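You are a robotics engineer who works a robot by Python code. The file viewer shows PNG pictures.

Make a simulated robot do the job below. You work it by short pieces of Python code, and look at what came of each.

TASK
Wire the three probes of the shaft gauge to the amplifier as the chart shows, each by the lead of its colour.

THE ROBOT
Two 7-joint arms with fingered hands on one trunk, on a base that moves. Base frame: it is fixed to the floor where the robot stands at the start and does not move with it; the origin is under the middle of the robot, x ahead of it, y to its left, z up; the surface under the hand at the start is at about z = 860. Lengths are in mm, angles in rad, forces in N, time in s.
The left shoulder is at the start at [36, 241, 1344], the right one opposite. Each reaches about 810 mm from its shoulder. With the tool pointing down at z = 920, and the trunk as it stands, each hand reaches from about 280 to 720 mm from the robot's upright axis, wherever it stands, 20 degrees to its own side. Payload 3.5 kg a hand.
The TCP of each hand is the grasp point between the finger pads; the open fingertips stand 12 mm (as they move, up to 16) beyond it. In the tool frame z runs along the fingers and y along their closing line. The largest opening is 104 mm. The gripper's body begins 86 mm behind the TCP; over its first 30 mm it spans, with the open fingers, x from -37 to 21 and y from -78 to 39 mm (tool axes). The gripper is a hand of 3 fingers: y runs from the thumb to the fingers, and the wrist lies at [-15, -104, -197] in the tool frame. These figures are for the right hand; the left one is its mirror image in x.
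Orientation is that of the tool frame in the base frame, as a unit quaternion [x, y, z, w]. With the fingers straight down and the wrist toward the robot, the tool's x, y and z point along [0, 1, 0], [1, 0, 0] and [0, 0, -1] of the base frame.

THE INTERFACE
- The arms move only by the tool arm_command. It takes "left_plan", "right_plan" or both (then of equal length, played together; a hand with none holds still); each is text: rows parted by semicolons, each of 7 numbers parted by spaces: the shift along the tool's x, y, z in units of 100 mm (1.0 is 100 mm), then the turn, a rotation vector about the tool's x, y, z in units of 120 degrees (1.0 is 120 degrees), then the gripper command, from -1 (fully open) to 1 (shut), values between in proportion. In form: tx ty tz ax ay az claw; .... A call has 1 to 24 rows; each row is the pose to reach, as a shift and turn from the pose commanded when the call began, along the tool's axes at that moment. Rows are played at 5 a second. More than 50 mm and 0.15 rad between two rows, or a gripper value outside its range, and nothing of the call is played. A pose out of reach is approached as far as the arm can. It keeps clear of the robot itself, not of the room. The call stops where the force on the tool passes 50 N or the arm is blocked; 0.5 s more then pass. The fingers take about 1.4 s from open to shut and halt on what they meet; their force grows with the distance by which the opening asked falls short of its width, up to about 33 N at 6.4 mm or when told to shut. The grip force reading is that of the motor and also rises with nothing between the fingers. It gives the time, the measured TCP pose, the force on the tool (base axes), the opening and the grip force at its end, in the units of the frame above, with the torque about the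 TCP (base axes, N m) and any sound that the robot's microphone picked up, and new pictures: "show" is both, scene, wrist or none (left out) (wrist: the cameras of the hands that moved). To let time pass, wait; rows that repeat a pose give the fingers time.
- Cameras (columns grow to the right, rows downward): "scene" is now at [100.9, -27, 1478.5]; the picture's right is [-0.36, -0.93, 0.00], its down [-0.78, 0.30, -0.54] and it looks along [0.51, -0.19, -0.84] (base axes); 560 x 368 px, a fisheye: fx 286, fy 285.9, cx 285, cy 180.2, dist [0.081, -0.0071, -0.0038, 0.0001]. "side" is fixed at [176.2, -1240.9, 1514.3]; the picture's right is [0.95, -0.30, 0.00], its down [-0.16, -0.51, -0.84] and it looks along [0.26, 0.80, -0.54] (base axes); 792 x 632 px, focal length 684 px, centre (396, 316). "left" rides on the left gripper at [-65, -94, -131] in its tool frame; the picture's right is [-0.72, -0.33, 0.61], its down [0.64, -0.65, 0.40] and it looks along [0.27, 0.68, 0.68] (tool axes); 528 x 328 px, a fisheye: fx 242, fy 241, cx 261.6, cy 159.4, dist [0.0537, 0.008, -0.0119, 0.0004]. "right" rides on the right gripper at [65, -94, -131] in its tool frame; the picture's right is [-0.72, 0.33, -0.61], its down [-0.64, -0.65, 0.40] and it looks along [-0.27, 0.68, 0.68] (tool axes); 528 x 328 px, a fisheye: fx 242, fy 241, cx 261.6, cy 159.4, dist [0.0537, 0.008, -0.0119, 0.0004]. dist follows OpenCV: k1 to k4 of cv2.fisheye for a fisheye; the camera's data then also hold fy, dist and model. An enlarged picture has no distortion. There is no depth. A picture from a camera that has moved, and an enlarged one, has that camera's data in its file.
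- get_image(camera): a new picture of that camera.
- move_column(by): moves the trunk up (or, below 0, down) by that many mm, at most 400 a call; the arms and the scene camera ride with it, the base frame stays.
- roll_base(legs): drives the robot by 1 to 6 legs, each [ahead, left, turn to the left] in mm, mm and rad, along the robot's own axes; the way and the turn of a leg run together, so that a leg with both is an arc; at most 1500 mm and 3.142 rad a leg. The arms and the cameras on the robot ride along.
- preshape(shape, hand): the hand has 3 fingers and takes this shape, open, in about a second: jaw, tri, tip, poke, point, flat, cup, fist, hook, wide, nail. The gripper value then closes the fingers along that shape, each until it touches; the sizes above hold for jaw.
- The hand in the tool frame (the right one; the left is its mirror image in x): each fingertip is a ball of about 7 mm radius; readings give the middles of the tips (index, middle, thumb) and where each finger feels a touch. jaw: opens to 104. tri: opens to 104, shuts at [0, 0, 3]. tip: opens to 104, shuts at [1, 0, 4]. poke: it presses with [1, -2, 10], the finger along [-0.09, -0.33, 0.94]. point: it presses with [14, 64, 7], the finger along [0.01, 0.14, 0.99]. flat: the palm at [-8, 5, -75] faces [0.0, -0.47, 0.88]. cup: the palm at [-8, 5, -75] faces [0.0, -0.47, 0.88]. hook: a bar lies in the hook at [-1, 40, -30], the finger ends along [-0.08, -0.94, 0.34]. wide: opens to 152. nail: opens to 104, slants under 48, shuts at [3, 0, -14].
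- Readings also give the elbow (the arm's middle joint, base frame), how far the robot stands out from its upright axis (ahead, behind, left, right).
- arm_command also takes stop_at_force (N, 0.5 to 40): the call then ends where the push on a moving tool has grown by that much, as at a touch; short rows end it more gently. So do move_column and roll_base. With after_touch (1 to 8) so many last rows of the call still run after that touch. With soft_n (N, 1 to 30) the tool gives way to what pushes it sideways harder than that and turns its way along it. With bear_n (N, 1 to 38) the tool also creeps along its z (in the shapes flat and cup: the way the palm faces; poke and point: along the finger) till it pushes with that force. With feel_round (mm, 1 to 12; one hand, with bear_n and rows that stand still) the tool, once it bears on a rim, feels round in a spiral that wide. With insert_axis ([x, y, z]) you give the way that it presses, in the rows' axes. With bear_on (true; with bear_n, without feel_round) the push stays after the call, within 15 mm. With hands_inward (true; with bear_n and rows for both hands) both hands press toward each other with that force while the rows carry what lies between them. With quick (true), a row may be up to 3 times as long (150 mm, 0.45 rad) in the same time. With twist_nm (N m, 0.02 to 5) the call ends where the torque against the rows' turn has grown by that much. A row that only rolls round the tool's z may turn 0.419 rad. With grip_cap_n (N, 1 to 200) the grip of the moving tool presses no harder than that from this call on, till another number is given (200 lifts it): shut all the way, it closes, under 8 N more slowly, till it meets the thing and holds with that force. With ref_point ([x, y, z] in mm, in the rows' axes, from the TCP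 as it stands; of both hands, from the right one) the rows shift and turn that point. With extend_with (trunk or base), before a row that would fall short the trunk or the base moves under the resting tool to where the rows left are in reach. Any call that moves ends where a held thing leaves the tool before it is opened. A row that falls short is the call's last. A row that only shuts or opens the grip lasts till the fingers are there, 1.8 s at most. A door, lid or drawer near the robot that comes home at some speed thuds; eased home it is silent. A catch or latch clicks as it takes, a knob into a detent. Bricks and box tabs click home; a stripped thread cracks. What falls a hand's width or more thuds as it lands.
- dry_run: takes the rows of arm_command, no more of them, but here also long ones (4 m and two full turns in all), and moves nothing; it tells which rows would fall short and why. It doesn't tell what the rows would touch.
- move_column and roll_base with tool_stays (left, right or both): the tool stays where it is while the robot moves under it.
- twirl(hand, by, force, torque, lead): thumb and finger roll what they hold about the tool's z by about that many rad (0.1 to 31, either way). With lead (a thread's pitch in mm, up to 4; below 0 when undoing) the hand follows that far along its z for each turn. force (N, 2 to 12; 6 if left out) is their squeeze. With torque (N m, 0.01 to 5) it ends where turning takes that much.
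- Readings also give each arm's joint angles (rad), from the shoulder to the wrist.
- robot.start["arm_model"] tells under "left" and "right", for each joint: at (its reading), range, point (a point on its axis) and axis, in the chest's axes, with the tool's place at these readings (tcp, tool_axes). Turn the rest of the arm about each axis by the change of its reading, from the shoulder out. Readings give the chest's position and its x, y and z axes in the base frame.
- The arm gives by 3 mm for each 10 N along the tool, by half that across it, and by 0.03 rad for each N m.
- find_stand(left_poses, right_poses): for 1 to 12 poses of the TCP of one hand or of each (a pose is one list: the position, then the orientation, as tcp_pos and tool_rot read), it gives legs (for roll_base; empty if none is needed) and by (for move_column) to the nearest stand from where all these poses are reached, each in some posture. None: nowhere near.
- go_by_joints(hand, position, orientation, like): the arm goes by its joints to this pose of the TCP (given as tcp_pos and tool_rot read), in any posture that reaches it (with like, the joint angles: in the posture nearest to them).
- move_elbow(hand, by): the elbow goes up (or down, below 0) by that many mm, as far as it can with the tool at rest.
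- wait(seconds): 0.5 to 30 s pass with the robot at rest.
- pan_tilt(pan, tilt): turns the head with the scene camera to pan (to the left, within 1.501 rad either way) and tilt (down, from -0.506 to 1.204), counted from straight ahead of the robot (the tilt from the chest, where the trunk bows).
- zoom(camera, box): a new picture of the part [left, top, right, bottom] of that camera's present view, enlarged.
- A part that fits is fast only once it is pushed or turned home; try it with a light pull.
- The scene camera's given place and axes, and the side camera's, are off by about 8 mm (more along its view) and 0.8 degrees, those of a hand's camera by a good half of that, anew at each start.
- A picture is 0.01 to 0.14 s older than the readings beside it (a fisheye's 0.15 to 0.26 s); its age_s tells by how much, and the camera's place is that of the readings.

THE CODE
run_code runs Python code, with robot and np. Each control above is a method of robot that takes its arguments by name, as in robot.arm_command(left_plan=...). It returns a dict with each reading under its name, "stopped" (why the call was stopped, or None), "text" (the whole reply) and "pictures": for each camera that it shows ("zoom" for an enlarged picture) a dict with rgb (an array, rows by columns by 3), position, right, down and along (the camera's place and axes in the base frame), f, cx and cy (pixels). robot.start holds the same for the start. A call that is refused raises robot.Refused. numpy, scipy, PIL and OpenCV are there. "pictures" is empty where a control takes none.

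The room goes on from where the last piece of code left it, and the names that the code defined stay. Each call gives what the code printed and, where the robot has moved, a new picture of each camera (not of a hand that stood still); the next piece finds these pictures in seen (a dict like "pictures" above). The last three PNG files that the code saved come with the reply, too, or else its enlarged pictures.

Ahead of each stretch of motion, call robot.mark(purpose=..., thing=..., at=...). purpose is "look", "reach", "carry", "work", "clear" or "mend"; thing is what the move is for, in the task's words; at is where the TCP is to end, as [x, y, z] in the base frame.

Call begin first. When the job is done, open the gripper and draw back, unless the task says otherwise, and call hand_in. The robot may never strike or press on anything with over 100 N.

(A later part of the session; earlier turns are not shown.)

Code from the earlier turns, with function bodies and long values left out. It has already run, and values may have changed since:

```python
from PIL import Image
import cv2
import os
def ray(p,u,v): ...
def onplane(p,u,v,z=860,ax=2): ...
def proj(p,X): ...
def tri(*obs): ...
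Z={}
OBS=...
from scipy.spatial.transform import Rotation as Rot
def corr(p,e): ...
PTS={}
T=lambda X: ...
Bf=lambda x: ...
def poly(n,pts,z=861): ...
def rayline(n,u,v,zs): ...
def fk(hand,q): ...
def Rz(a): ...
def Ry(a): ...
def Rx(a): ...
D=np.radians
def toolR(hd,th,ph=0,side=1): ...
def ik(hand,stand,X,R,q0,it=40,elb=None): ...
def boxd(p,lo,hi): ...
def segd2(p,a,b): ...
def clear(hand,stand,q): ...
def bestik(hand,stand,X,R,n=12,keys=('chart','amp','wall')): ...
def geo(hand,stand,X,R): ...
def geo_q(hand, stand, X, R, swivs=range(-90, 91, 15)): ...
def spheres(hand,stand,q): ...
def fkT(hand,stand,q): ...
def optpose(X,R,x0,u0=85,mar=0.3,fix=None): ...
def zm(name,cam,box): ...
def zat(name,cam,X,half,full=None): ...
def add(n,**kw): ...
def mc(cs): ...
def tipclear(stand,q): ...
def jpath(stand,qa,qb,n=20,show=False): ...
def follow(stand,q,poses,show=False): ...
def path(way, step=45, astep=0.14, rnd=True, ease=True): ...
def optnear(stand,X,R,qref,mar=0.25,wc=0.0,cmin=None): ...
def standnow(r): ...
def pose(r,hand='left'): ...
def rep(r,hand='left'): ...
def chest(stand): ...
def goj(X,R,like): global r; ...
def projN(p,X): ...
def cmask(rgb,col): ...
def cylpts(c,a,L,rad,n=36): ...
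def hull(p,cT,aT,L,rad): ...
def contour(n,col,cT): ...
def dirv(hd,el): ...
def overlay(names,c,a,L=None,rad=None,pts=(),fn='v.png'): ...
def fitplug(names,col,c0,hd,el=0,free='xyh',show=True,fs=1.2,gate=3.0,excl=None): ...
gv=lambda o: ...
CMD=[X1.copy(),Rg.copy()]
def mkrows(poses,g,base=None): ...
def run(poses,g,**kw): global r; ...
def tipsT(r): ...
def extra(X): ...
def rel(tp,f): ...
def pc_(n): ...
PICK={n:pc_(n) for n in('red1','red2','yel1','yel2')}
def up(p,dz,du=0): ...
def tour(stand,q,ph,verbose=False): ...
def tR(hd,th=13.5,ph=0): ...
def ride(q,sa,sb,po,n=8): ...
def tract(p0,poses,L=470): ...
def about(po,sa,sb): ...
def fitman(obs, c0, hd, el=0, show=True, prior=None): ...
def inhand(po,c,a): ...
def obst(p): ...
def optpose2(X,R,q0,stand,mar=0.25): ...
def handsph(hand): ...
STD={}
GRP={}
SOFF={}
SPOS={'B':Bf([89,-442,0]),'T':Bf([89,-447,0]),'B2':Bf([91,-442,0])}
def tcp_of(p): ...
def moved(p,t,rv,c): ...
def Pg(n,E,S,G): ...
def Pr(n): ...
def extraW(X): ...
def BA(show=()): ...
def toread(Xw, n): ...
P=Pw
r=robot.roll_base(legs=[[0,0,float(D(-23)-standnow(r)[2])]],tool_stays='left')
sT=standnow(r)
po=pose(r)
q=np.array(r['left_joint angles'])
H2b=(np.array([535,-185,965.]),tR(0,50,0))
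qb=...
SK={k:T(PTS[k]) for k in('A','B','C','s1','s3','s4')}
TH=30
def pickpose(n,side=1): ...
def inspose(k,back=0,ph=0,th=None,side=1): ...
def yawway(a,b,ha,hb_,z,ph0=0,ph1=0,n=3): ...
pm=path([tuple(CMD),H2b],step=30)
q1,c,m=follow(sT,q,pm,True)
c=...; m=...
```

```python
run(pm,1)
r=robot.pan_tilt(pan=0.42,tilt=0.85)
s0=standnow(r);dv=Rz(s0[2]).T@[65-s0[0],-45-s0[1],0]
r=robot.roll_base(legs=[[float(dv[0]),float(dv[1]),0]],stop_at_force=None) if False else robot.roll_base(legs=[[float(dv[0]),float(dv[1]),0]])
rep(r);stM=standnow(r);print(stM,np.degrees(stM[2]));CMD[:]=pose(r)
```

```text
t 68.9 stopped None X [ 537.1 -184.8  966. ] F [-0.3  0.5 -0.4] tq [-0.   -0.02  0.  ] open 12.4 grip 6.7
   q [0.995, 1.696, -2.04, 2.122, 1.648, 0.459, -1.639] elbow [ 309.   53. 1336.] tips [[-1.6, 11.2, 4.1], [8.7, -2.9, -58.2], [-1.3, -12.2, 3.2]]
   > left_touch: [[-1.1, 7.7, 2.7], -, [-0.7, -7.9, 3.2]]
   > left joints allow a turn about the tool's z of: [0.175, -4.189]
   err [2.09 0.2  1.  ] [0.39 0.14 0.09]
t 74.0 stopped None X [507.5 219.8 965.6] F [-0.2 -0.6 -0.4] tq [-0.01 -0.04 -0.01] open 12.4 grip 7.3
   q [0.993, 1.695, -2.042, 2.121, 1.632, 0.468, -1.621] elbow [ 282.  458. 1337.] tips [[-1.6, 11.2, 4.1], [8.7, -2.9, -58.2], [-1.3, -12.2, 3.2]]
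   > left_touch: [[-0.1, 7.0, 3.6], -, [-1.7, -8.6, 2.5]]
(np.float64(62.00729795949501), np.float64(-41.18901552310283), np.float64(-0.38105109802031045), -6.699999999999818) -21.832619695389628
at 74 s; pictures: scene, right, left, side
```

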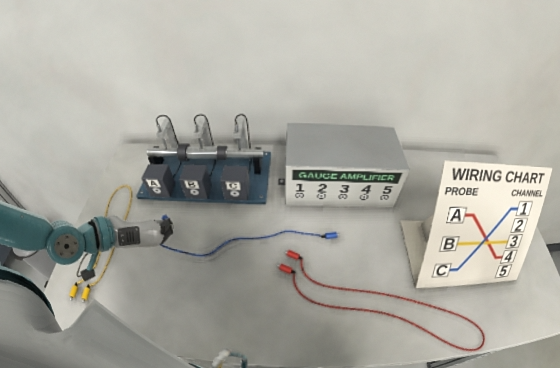

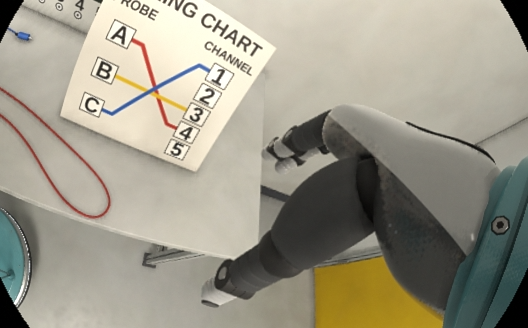

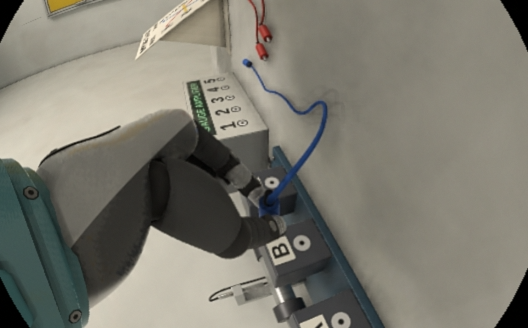

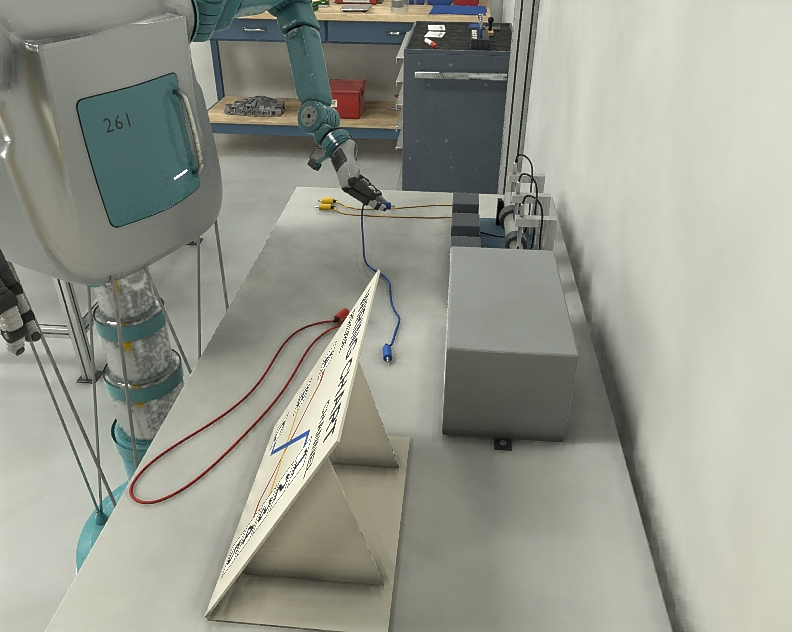

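```python
SPOS['M']=Bf([62,-41,0]);r18=dict(r)
def snap(name,cam,X=None,half=None,box=None,grp=None,std='M'):
    if box is not None: zm(name,cam,box)
    else: zat(name,cam,X,half)
    if cam!='side': STD[name]=std
    if cam=='left': GRP[name]=grp or name.split('_')[0]
    return Z[name]
def sheet(names,fn='v.png'):
    ims=[Z[n]['rgb'] for n in names];h=max(i.shape[0] for i in ims);Image.fromarray(np.hstack([np.pad(i,((0,h-i.shape[0]),(0,0),(0,0))) for i in ims])).save(fn)
snap('m_gauge','scene',box=[135,135,285,225]);snap('m_amp','scene',box=[275,140,415,250]);snap('l18_g','left',box=[240,160,380,328]);snap('l18_amp','left',box=[190,50,290,150])
snap('m_plug','scene',pose(r)[0],30);snap('side18','side',pose(r)[0],45)
sheet(['m_gauge','m_amp']);sheet(['l18_g','l18_amp'],'v2.png');sheet(['m_plug','side18'],'v3.png')
for n in('m_gauge','m_amp','l18_g','l18_amp'):
    print(n,{k:proj(P(n),PTS[k]).round(1).tolist() for k in('A','B','C','s1','s2','s3','s4','s5','screwFR','screwFL','tabL') if 0<proj(P(n),PTS[k]).min() and proj(P(n),PTS[k]).max()<560})
```

```text
m_gauge {'A': [97.7, 317.4], 'B': [242.5, 321.9], 'C': [389.1, 326.4], 'screwFR': [481.3, 336.8], 'screwFL': [33.7, 322.3], 'tabL': [552.3, 282.0]}
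m_amp {'s1': [96.9, 276.8], 's2': [177.9, 279.6], 's3': [260.4, 282.3], 's4': [343.5, 285.0], 's5': [426.2, 287.8], 'tabL': [29.4, 221.2]}
l18_g {'A': [341.7, 473.9], 'B': [213.6, 211.9], 'C': [136.0, 53.3], 'tabL': [129.9, 8.9]}
l18_amp {'s1': [290.6, 393.9], 's2': [257.5, 326.0], 's3': [228.4, 266.5], 's4': [202.7, 214.4], 's5': [180.3, 168.6]}
at 74 s; pictures: v.png, v2.png, v3.png
```

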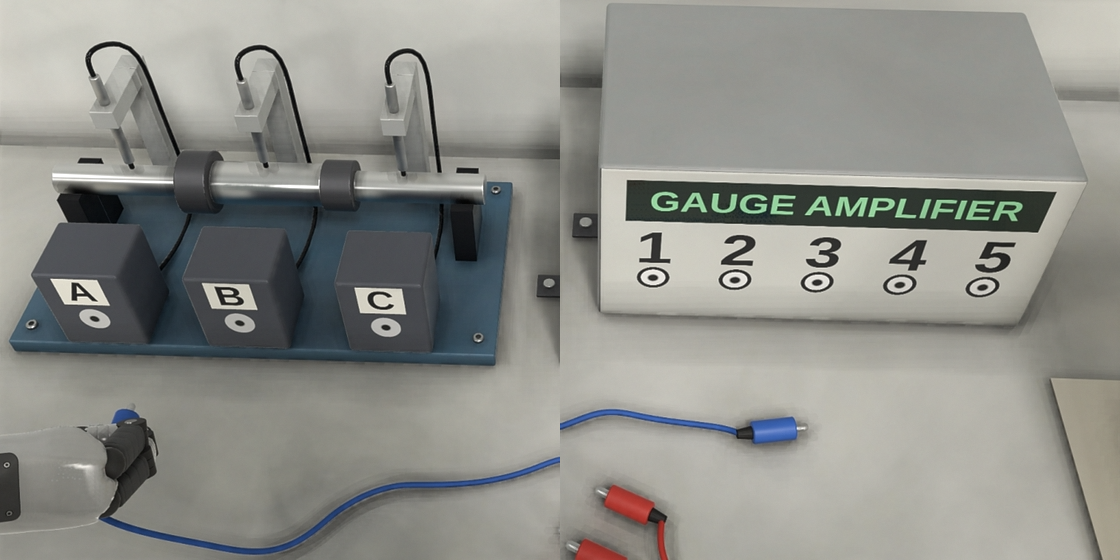

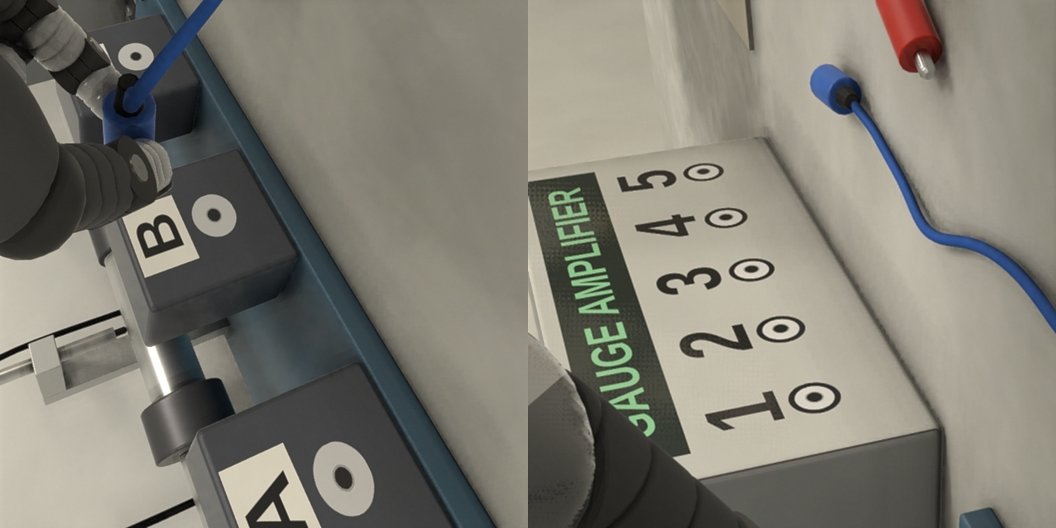

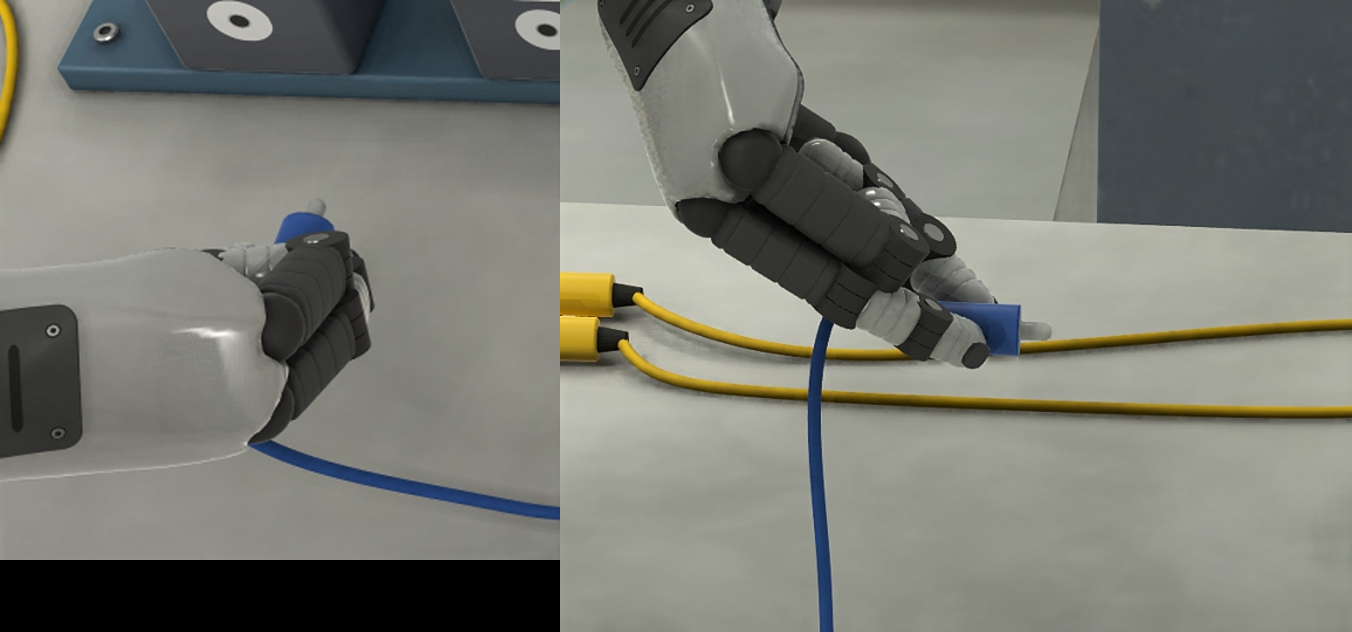

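```python
def dot(n,k,srch=2.2):
    p=P(n);uv=proj(p,PTS[k]);sc=p['f']/((PTS[k]-p['position'])@p['along']);g=p['rgb'].astype(float).mean(2)
    gs=cv2.GaussianBlur(g,(0,0),max(0.8,0.6*sc));gl=cv2.GaussianBlur(g,(0,0),max(2,2.2*sc));dd=gs-gl
    R_=int(srch*sc)+5;u0,v0=int(uv[0]),int(uv[1]);sub=dd[max(0,v0-R_):v0+R_+1,max(0,u0-R_):u0+R_+1];j,i=np.unravel_index(sub.argmin(),sub.shape);v1,u1=j+max(0,v0-R_),i+max(0,u0-R_)
    rr=int(5*sc)+2;ya,xa=max(0,v1-rr),max(0,u1-rr);w=g[ya:v1+rr+1,xa:u1+rr+1];th=(g[v1,u1]+np.percentile(w,85))/2
    nl,lab=cv2.connectedComponents((w<th).astype(np.uint8),connectivity=4);mk=lab==lab[v1-ya,u1-xa];ys,xs=np.nonzero(mk)
    return (xs.mean()+xa,ys.mean()+ya),mk.sum()/sc**2
def adddots(n,ks,sig=0.8):
    for k in ks:
        uv,a=dot(n,k);print(n,k,np.round(uv,1),'d',np.round(np.array(uv)-proj(P(n),PTS[k]),1),'area',round(a,1))
        if 4<a<40: OBS[k]=[o for o in OBS[k] if o[0]!=n]+[(n,uv[0],uv[1],sig)]
adddots('m_gauge','ABC');adddots('m_amp',['s1','s2','s3','s4','s5']);adddots('l18_g','ABC',1.0);adddots('l18_amp',['s1','s2','s3','s4','s5'],1.0)
add('m_gauge',screwFR=(479,337.5),screwFL=(31,324),tabL=(549,283))
BA(('A','B','C','s1','s3','s4'))
```

```text
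m_gauge A [ 94.2 318.4] d [-3.5  1. ] area 23.2
m_gauge B [239.2 322.7] d [-3.3  0.9] area 23.6
m_gauge C [385.3 327.1] d [-3.8  0.6] area 21.2
m_amp s1 [ 92.4 277.3] d [-4.5  0.5] area 23.1
m_amp s2 [174.5 279.7] d [-3.5  0. ] area 23.5
m_amp s3 [256.7 282.3] d [-3.8 -0. ] area 22.5
m_amp s4 [339.5 284.6] d [-4.  -0.4] area 23.3
m_amp s5 [422.1 287.2] d [-4.1 -0.6] area 24.1
l18_g A [343.  476.7] d [1.4 2.8] area 40.0
l18_g B [213.5 214.6] d [-0.1  2.6] area 33.3
l18_g C [135.6  55.7] d [-0.4  2.4] area 26.4
l18_amp s1 [285.9 396.7] d [-4.6  2.8] area 22.2
l18_amp s2 [252.3 328.1] d [-5.2  2.1] area 20.8
l18_amp s3 [223.  268.8] d [-5.4  2.2] area 18.4
l18_amp s4 [197.5 216.6] d [-5.3  2.2] area 18.0
l18_amp s5 [175. 171.] d [-5.3  2.4] area 16.3
cost 58.6 n 419 {'scene': ([8.5, 2.1, 13.3], [0.88, 0.46, 0.16]), 'side': ([0.2, 0.8, 0.2], [0.28, 0.29, 0.04]), 'left': ([-0.2, -3.3, -1.2], [0.03, 0.19, 0.08]), 'right': ([1.9, -2.4, 7.5], [-0.06, 0.32, -0.27])}
stands {'B': ([-0.1, -1.3], -0.01), 'B2': ([0.5, 0.6], 0.07), 'M': ([0.2, -1.5], -0.11), 'T': ([-2.0, 0.4], 0.01)} tips {'jaw': [0.7, -3.1, -0.4], 'tip': [-0.6, -1.0, 1.9]} tipres [-0.3 -1.4  1.2  0.5 -0.1 -0.  -0.2 -0.7 -0.5  0.4]
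groups {'l0': ([0.1, 0.1, -0.1], [0.02, -0.09, -0.03]), 'l1': ([-0.4, 0.0, -0.0], [-0.0, 0.11, 0.09]), 'l10': ([0.0, 0.0, 0.5], [0.03, -0.01, 0.04]), 'l18': ([-0.1, 0.1, -0.2], [0.13, 0.04, 0.0]), 'l2': ([0.4, -0.1, -0.1], [-0.01, -0.02, -0.0]), 'l8': ([-0.1, 0.0, 0.0], [0.01, -0.06, -0.04])}
A [650.  303.2 905.7] [[0.0, 0.2], [0.4, 0.3], [0.2, 0.3], [0.1, 0.1], [0.0, 0.2]]
B [649.7 193.7 905.6] [[0.6, -0.1], [-0.3, 0.1], [0.1, -0.0], [-0.2, -0.1], [0.1, -0.1]]
C [649.4  83.7 905.6] [[-0.2, 0.4], [-0.1, 0.1], [0.4, -0.6], [0.1, -0.1], [-0.3, -0.2]]
s1 [649.4 -84.7 905.2] [[0.1, -0.2], [-0.2, -0.3], [-0.4, -0.0], [0.4, 0.9], [-0.5, 0.2], [0.6, -0.3], [0.2, -0.1]]
s3 [ 648.6 -196.5  905.2] [[-0.2, -0.0], [0.4, -0.2], [1.4, 0.7], [-0.3, 0.6], [-0.5, 0.2], [0.1, -0.1], [0.2, -0.0]]
s4 [ 648.4 -252.9  905.2] [[-0.2, -0.0], [0.2, -0.2], [-0.2, 0.3], [0.1, 0.1], [0.2, 0.1], [0.0, 0.1]]
at 74 s; pictures: none, as the robot has not moved
```

```python
def w2r(X,s='M'):
    o=SOFF[s];return T(SPOS[s]+Rz(-o[2])@(Bf(X)-[o[0],o[1],0]-SPOS[s]))
def r2w(X,s='M'):
    o=SOFF[s];return T(SPOS[s]+Rz(o[2])@(Bf(X)-SPOS[s])+[o[0],o[1],0])
SK={k:T(PTS[k]) for k in('A','B','C','s1','s3','s4')}
snap('l18_p','left',pose(r)[0]+[0,0,-3],45)
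po=pose(r);c,a=fitman({'side18':dict(sil=[(460,310),(460,350),(440,304),(400,302),(440,355)],tip=(491,331.5)),'m_plug':dict(sil=[(281,222),(290,214),(303,211),(318,214),(331,222),(276,240)],tip=(317.5,203),w=0.7),'l18_g':dict(sil=[(103,115),(104,135),(155,110),(154,132),(110,93),(150,95)],end=(128,82))},r2w(po[0])+[5,0,-3],0,0)
ct,at=inhand(po,w2r(c),a)
sheet(['l18_p'],'v2.png')
```

```text
fit [512.49 219.16 962.95] hd,el [ 0.7 -0.9] rms 0.34
  in hand [ 0.77 -1.65  5.02] pitch 50.9 yaw -0.4
at 74 s; pictures: v.png, v2.png
```

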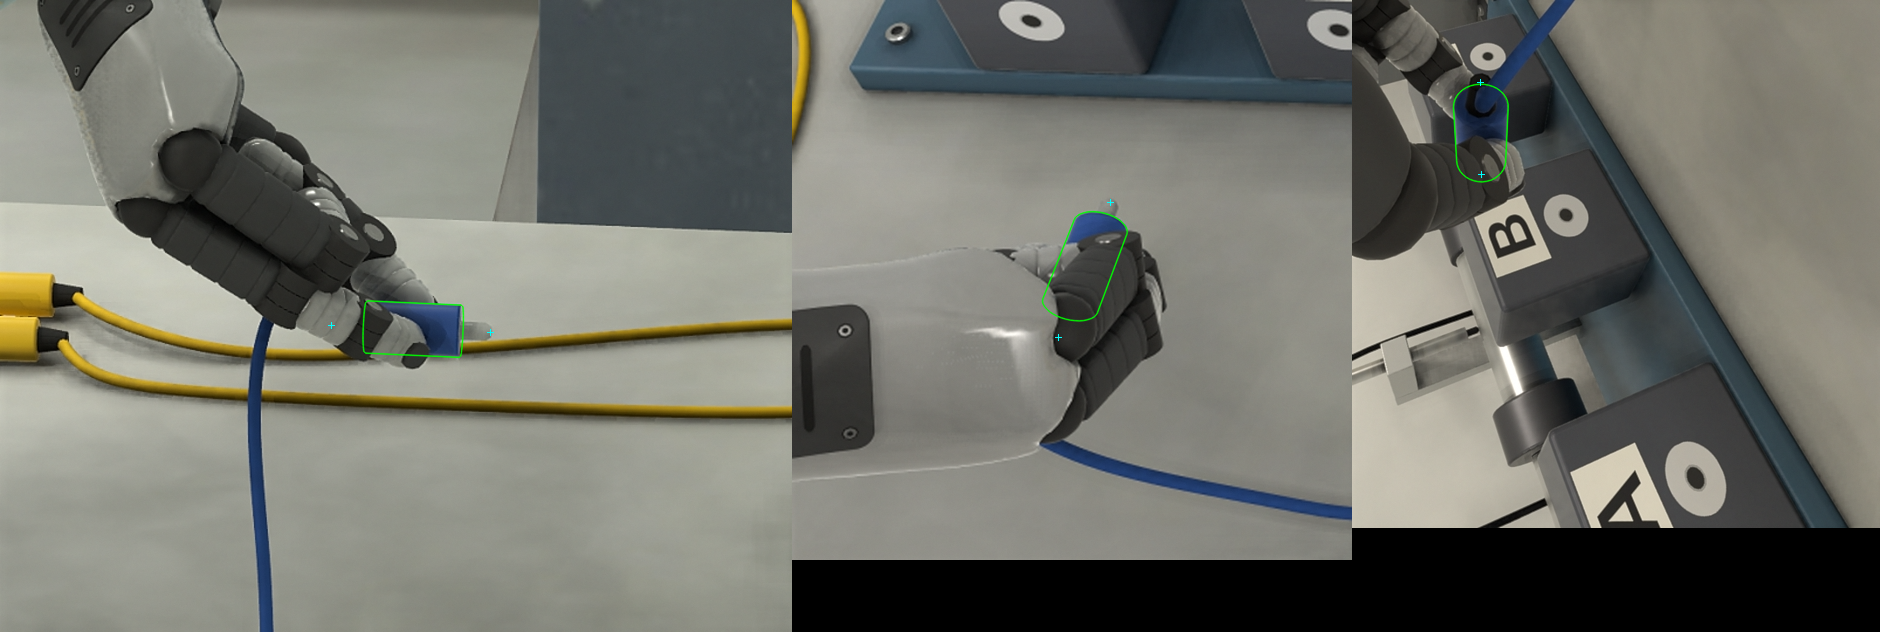

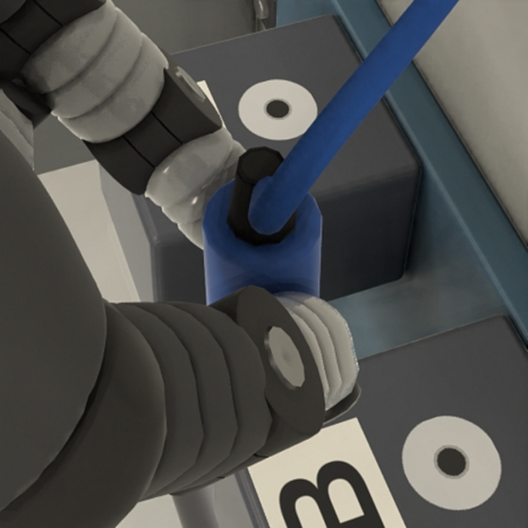

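```python
def plugpose(k,gap,ct,at,Rnom,s='M'):
    # tool pose that puts the pin's tip gap mm before socket k, plug along +u
    a=Rnom@at;ax=np.cross(a,[1,0,0]);R=Rot.from_rotvec(ax/np.linalg.norm(ax)*np.arcsin(np.linalg.norm(ax))).as_matrix()@Rnom
    return w2r(SK[k]-[gap,0,0],s)-R@(ct+at*22.3),R
pre=plugpose('C',10,ct,at,tR(0,50,0));print(pre[0])
pp=path([tuple(CMD),(pre[0]+[-45,15,18],pre[1]),pre],step=30)
print(follow(stM,np.array(r['left_joint angles']),pp))
run(pp+[pre],1)
def lookins(tag,k):
    snap('m%s'%tag,'scene',SK[k]+[-12,0,0],24);snap('side%s'%tag,'side',SK[k]+[-20,0,0],40);snap('l%s_p'%tag,'left',pose(r)[0]+[0,0,-3],45)
    X,R=pose(r);overlay(['m%s'%tag,'side%s'%tag,'l%s_p'%tag],r2w(X+R@ct),R@at,pts=[SK[k]],fn='v.png');sheet(['m%s'%tag,'side%s'%tag,'l%s_p'%tag],'v2.png')
lookins('19','C')
```

```text
[612.26  84.64 908.15]
(array([ 1.07,  1.13, -1.96,  1.78,  2.24,  0.48, -2.01]), {'chart': 410, 'amp': 101, 'wall': 290, 'gauge': 43, 'table': 143}, np.float64(0.4))
t 76.1 stopped None X [612.7  84.6 909.1] F [0.1 0.2 0. ] tq [ 0.    0.   -0.04] open 12.4 grip 7.1
   q [1.037, 1.138, -1.929, 1.784, 2.238, 0.485, -2.018] elbow [ 395.  367. 1248.] tips [[-1.6, 11.2, 4.1], [8.7, -2.9, -58.2], [-1.3, -12.2, 3.2]]
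   > left_touch: [[-1.2, 6.8, 2.9], -, [-1.2, -8.0, 3.1]]
   > left joints allow a turn about the tool's z of: [0.524, -4.538]
   err [ 0.45 -0.09  0.95] [-0.31 -0.19  0.32]
at 76 s; pictures: scene, left, side, v.png, v2.png
```

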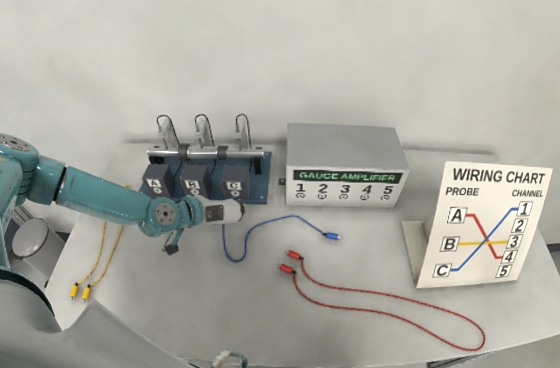

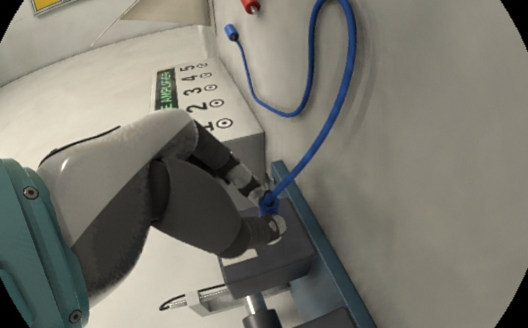

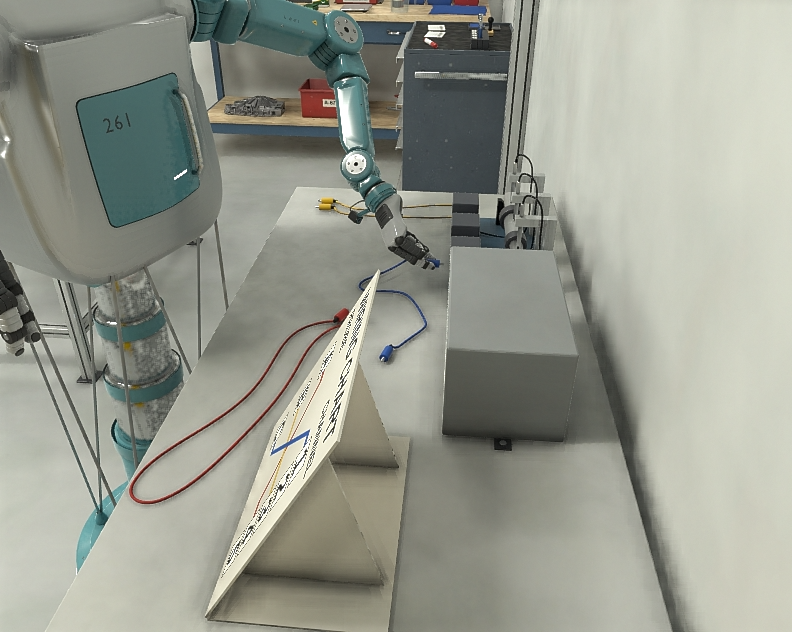

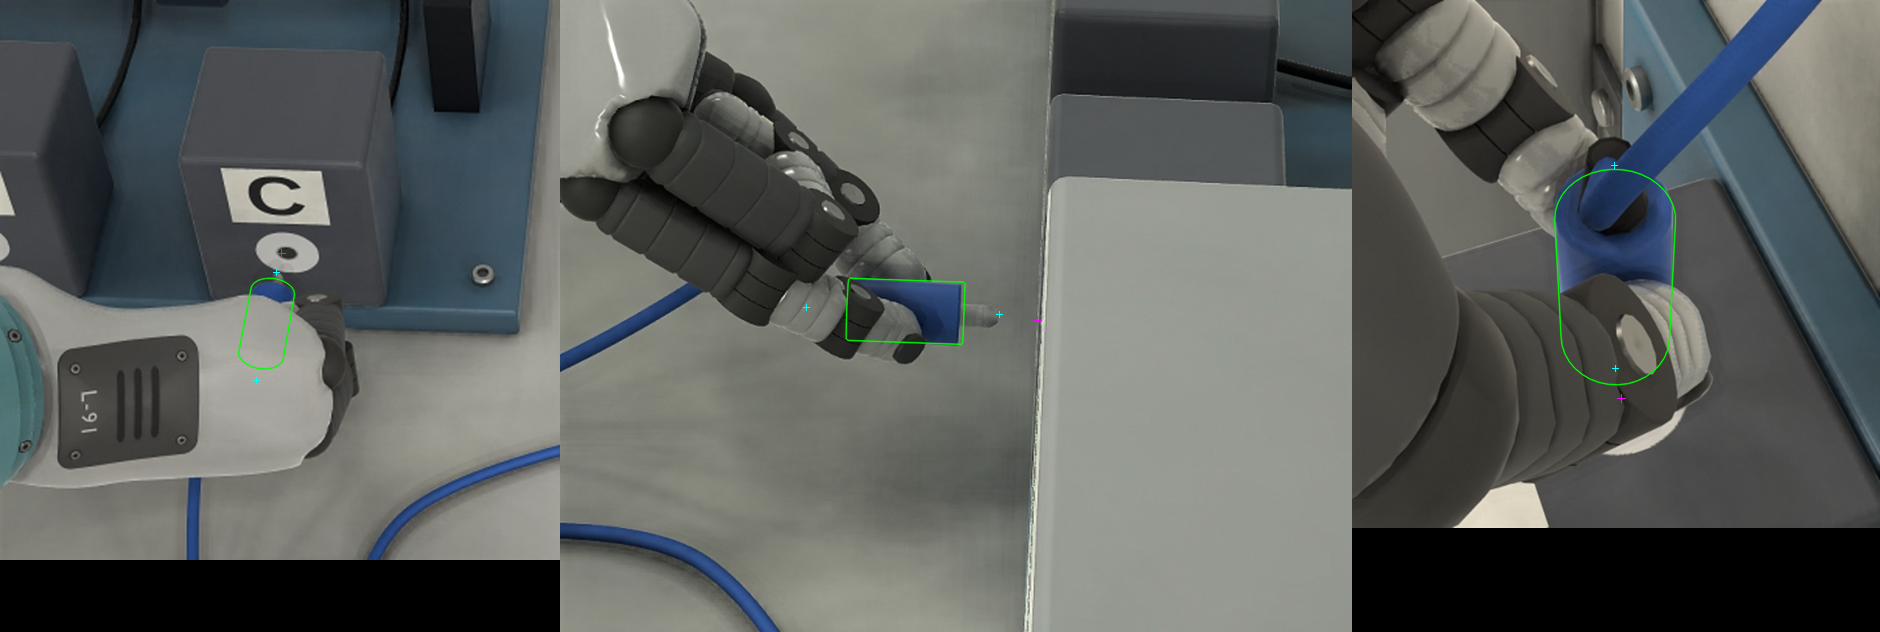

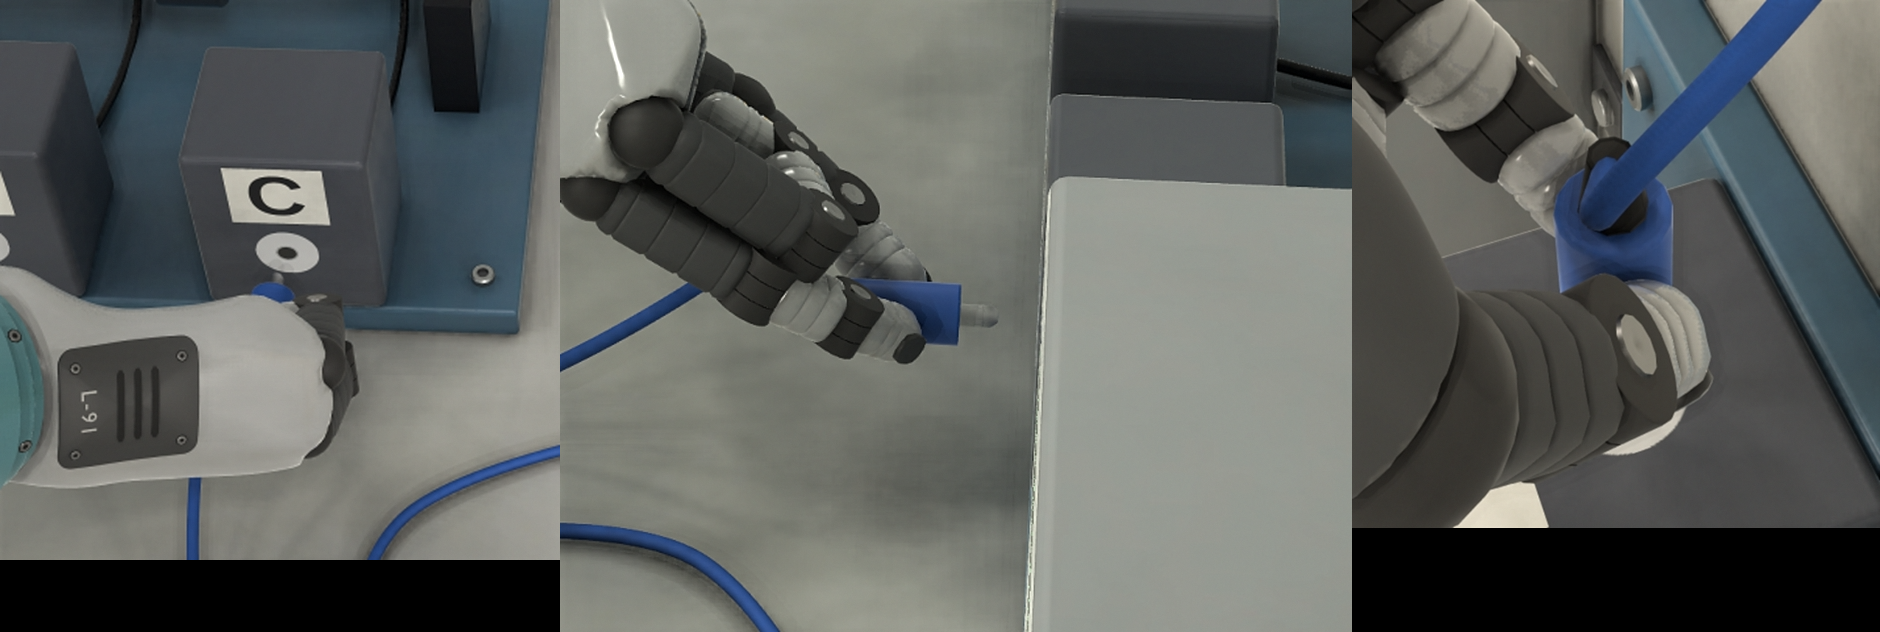

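```python
robot.mark(purpose='work',thing='blue plug into probe C',at=Bf(pre[0]+[18.5,0,0]).round().tolist())
X=CMD[0]+[0,-1.4,-0.3];R=CMD[1].copy()
pp=[(X+[d,0,0],R) for d in(2.5,5.5,8,9.5,11,12.2,13.4,14.6,15.8,17,18,19,20,21,22)]
run(pp,1,stop_at_force=5);print('tip depth',(pose(r)[0]+pose(r)[1]@(ct+at*22.3))-w2r(SK['C']))
lookins('20','C')
```

```text
t 78.8 stopped stopped in row 11 (left hand): the force on the tool changed by as much as was asked; the commanded pose now lies on the row's line, as far along as the tool got X [625.3  83.1 908.8] F [-1.2 -0.2  0.3] tq [ 0.02  0.02 -0.01] open 12.4 grip 7.4
   q [1.044, 1.119, -1.913, 1.735, 2.227, 0.447, -1.991] elbow [ 400.  362. 1246.] tips [[-1.6, 11.2, 4.1], [8.7, -2.9, -58.2], [-1.3, -12.2, 3.2]]
   > left_touch: [[-0.7, 6.5, 3.1], -, [-1.2, -7.9, 3.0]]
   > left joints allow a turn about the tool's z of: [0.524, -4.538]
   > stopped in row 11 (left hand): the force on the tool changed by as much as was asked; the commanded pose now lies on the row's line, as far along as the tool got
   err [-9.   -0.14  0.95] [-0.04 -0.03 -0.04]
tip depth [ 3.   -1.58  0.66]
at 79 s; pictures: scene, left, side, v.png, v2.png
```

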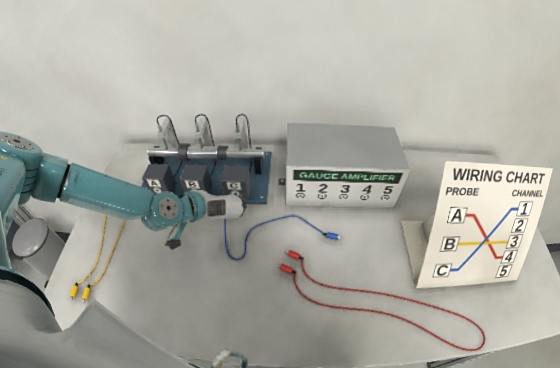

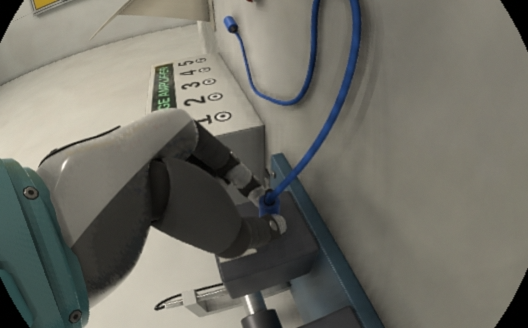

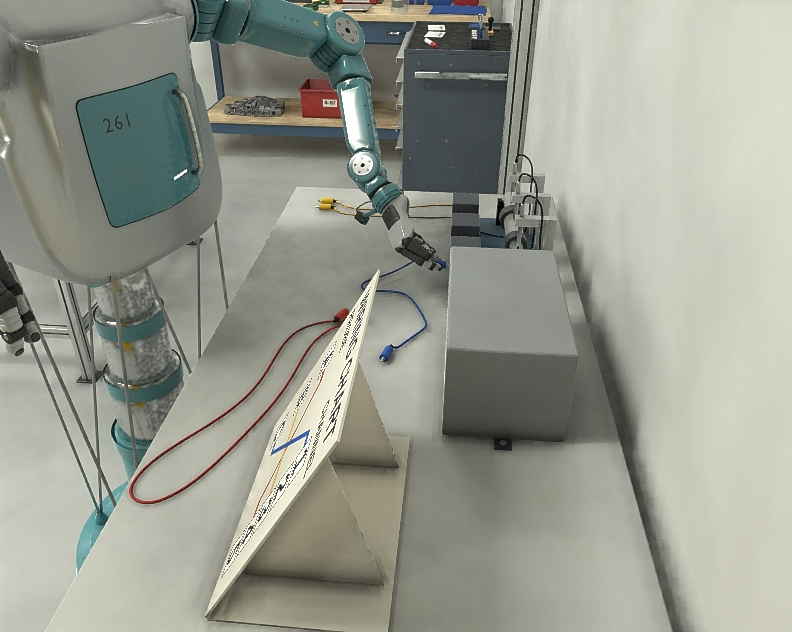

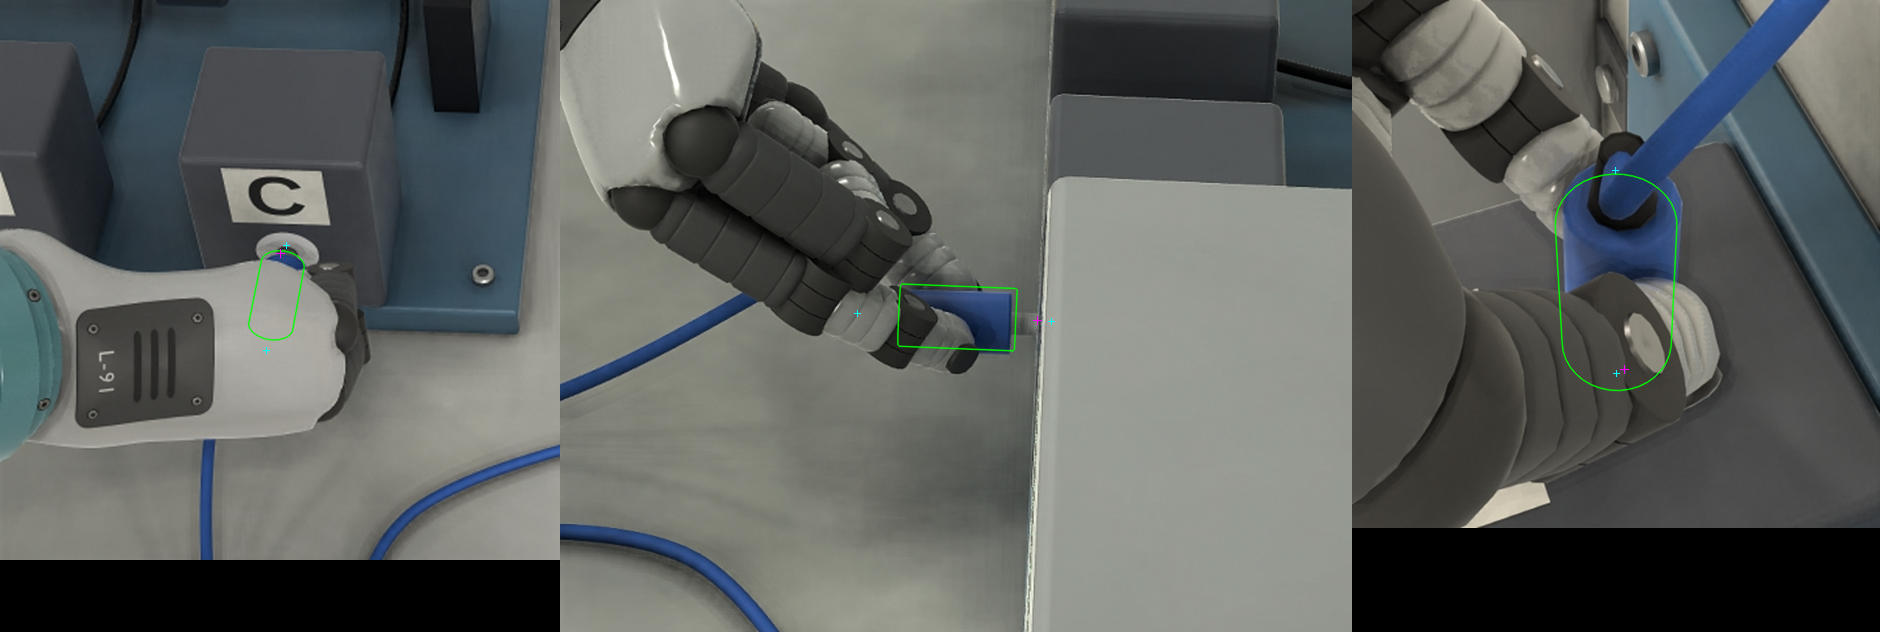

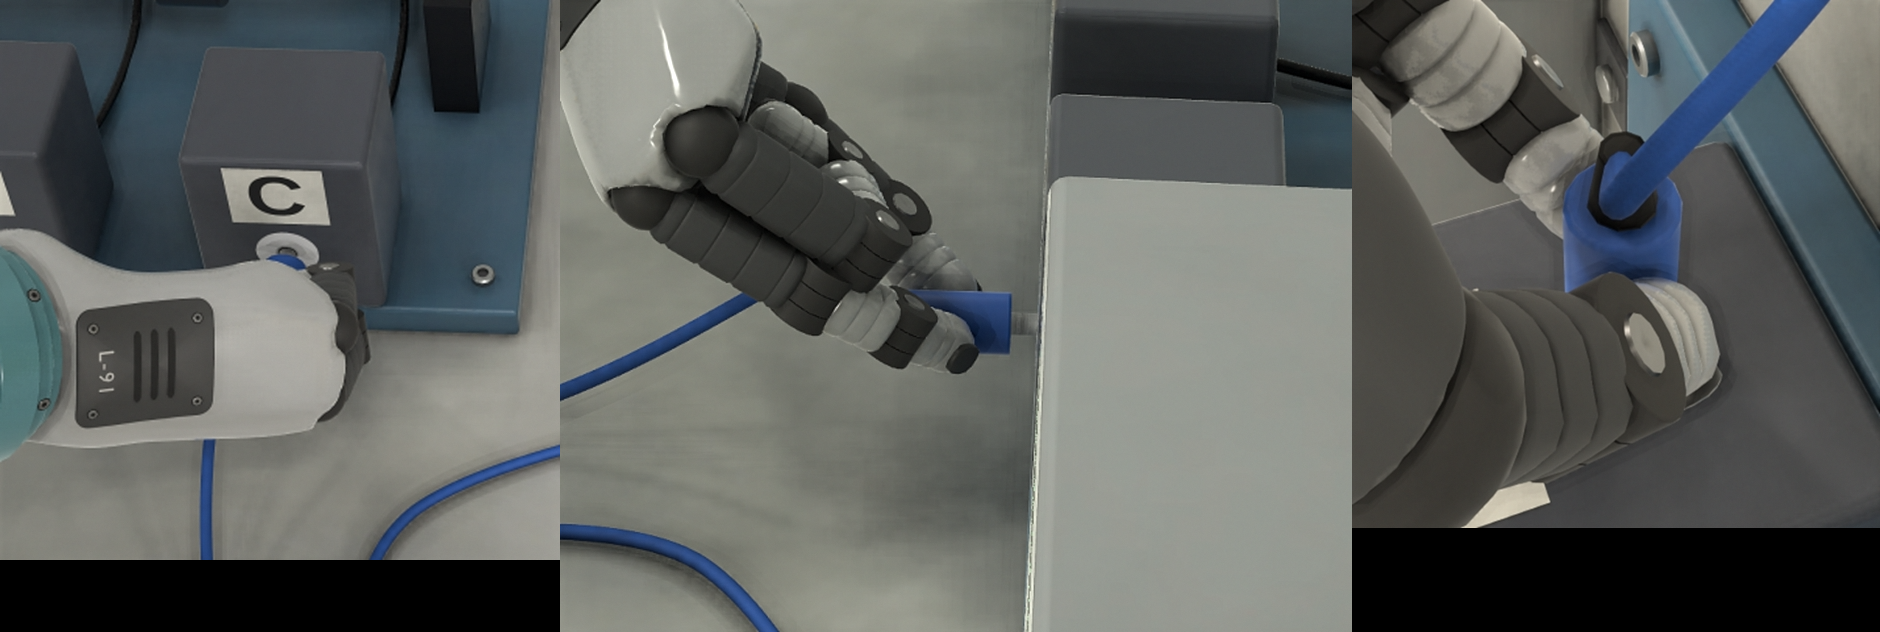

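```python
X=CMD[0].copy();R=CMD[1].copy()
pp=[(X+[d,0,0],R) for d in(0,0.8,1.8,2.8,3.8,4.8,5.8,6.8,7.8,8.8,9.8,10.6)]
run(pp,1,stop_at_force=12,grip_cap_n=11);print('tip depth',(pose(r)[0]+pose(r)[1]@(ct+at*22.3))-w2r(SK['C']))
lookins('21','C');os.remove('v.png')
```

```text
t 81.6 stopped None X [629.6  82.3 908.1] F [-12.8   0.4   1.3] tq [0.01 0.04 0.02] open 10.0 grip 10.8
   q [1.047, 1.112, -1.906, 1.712, 2.222, 0.419, -1.974] elbow [ 403.  361. 1246.] tips [[-1.6, 11.2, 4.1], [8.7, -2.9, -58.2], [-1.8, -13.3, 2.9]]
   > left_touch: [[-1.4, 7.5, 4.1], -, [-2.1, -7.5, 3.1]]
   > left joints allow a turn about the tool's z of: [0.524, -4.538]
   err [-6.26 -0.78 -0.7 ] [-0.12  0.6  -0.26]
tip depth [ 7.32 -2.48 -0.32]
at 82 s; pictures: scene, left, side, v2.png
```

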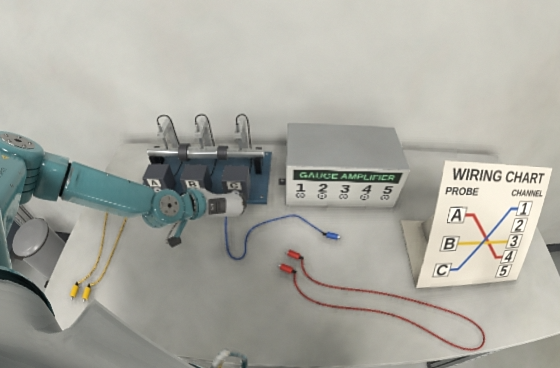

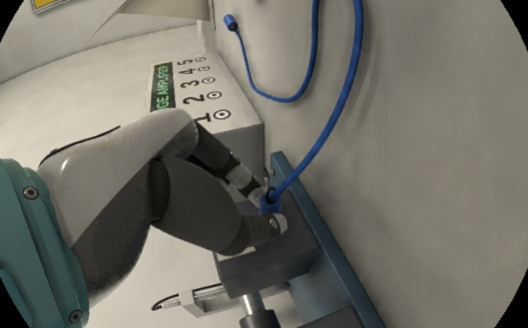

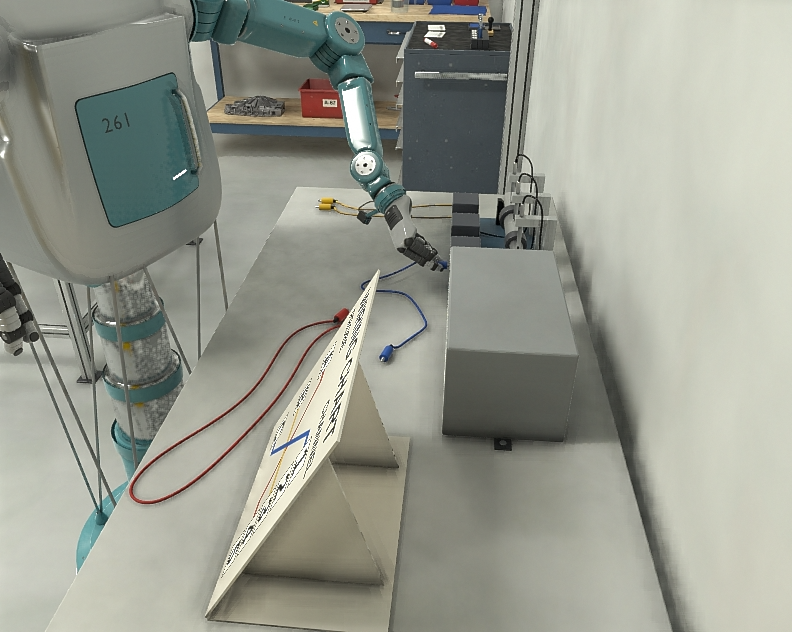

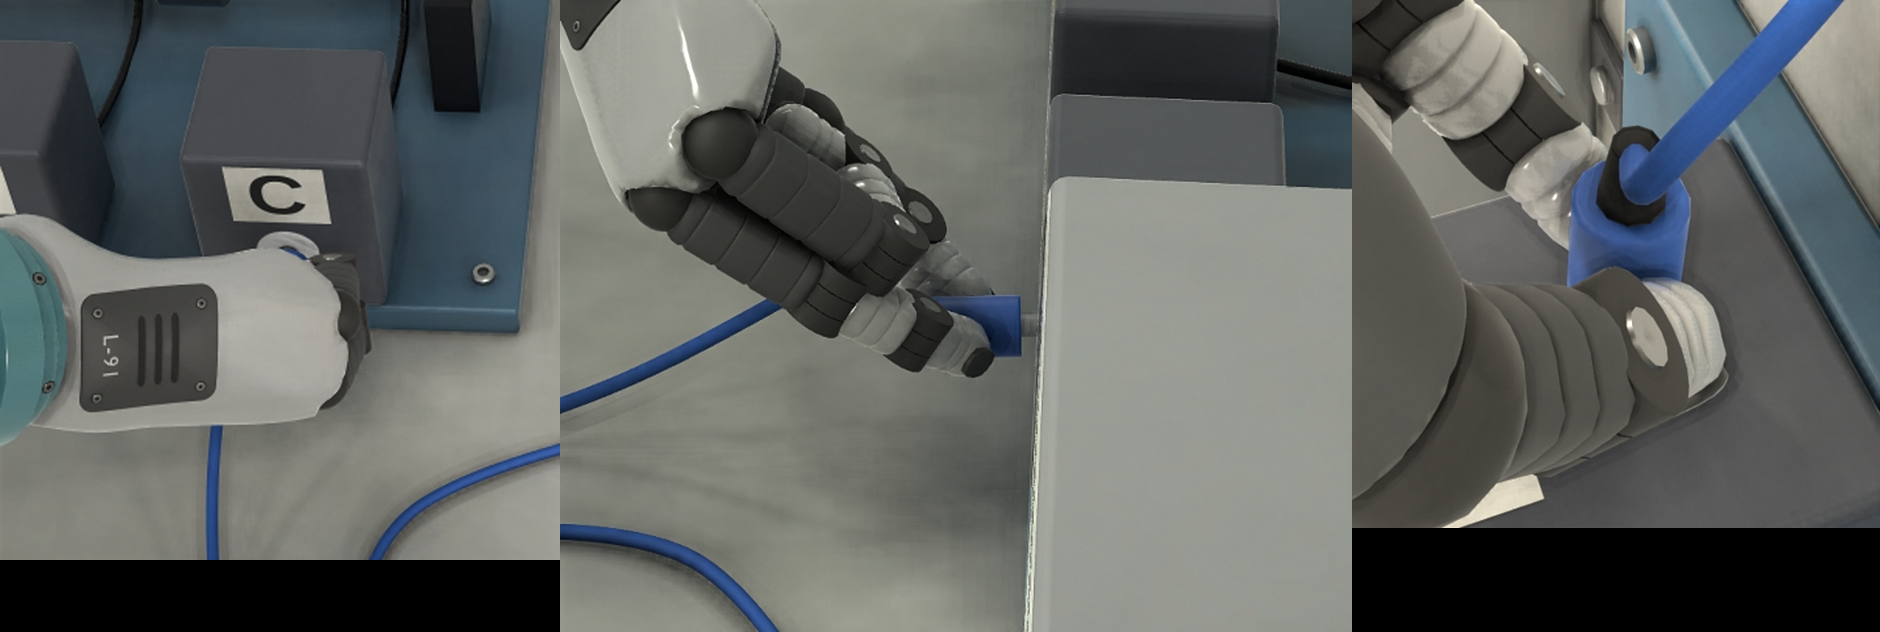

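```python
X=CMD[0]+[0,1.2,0.9];R=CMD[1].copy()
pp=[(X+[d,0,0],R) for d in(0,0.3,1.2,2.2,3.2,4.2,5,5)]
run(pp,1,stop_at_force=9,grip_cap_n=15);print('tip depth',(pose(r)[0]+pose(r)[1]@(ct+at*22.3))-w2r(SK['C']))
lookins('22','C');os.remove('v.png')
```

```text
t 83.4 stopped None X [632.9  82.4 909.4] F [-14.5   1.5   4.9] tq [0.01 0.03 0.03] open 10.8 grip 14.9
   q [1.051, 1.11, -1.901, 1.7, 2.217, 0.407, -1.965] elbow [ 403.  361. 1246.] tips [[-5.8, 9.6, 4.0], [8.7, -2.9, -58.2], [-1.8, -13.3, 2.9]]
   > left_touch: [[-4.5, 6.5, 2.7], -, [-3.4, -8.1, 2.7]]
   > left joints allow a turn about the tool's z of: [0.524, -4.712]
   err [-7.94 -1.88 -0.3 ] [-0.08  0.66  0.16]
tip depth [10.63 -2.19  0.95]
at 83 s; pictures: scene, left, side, v2.png
```

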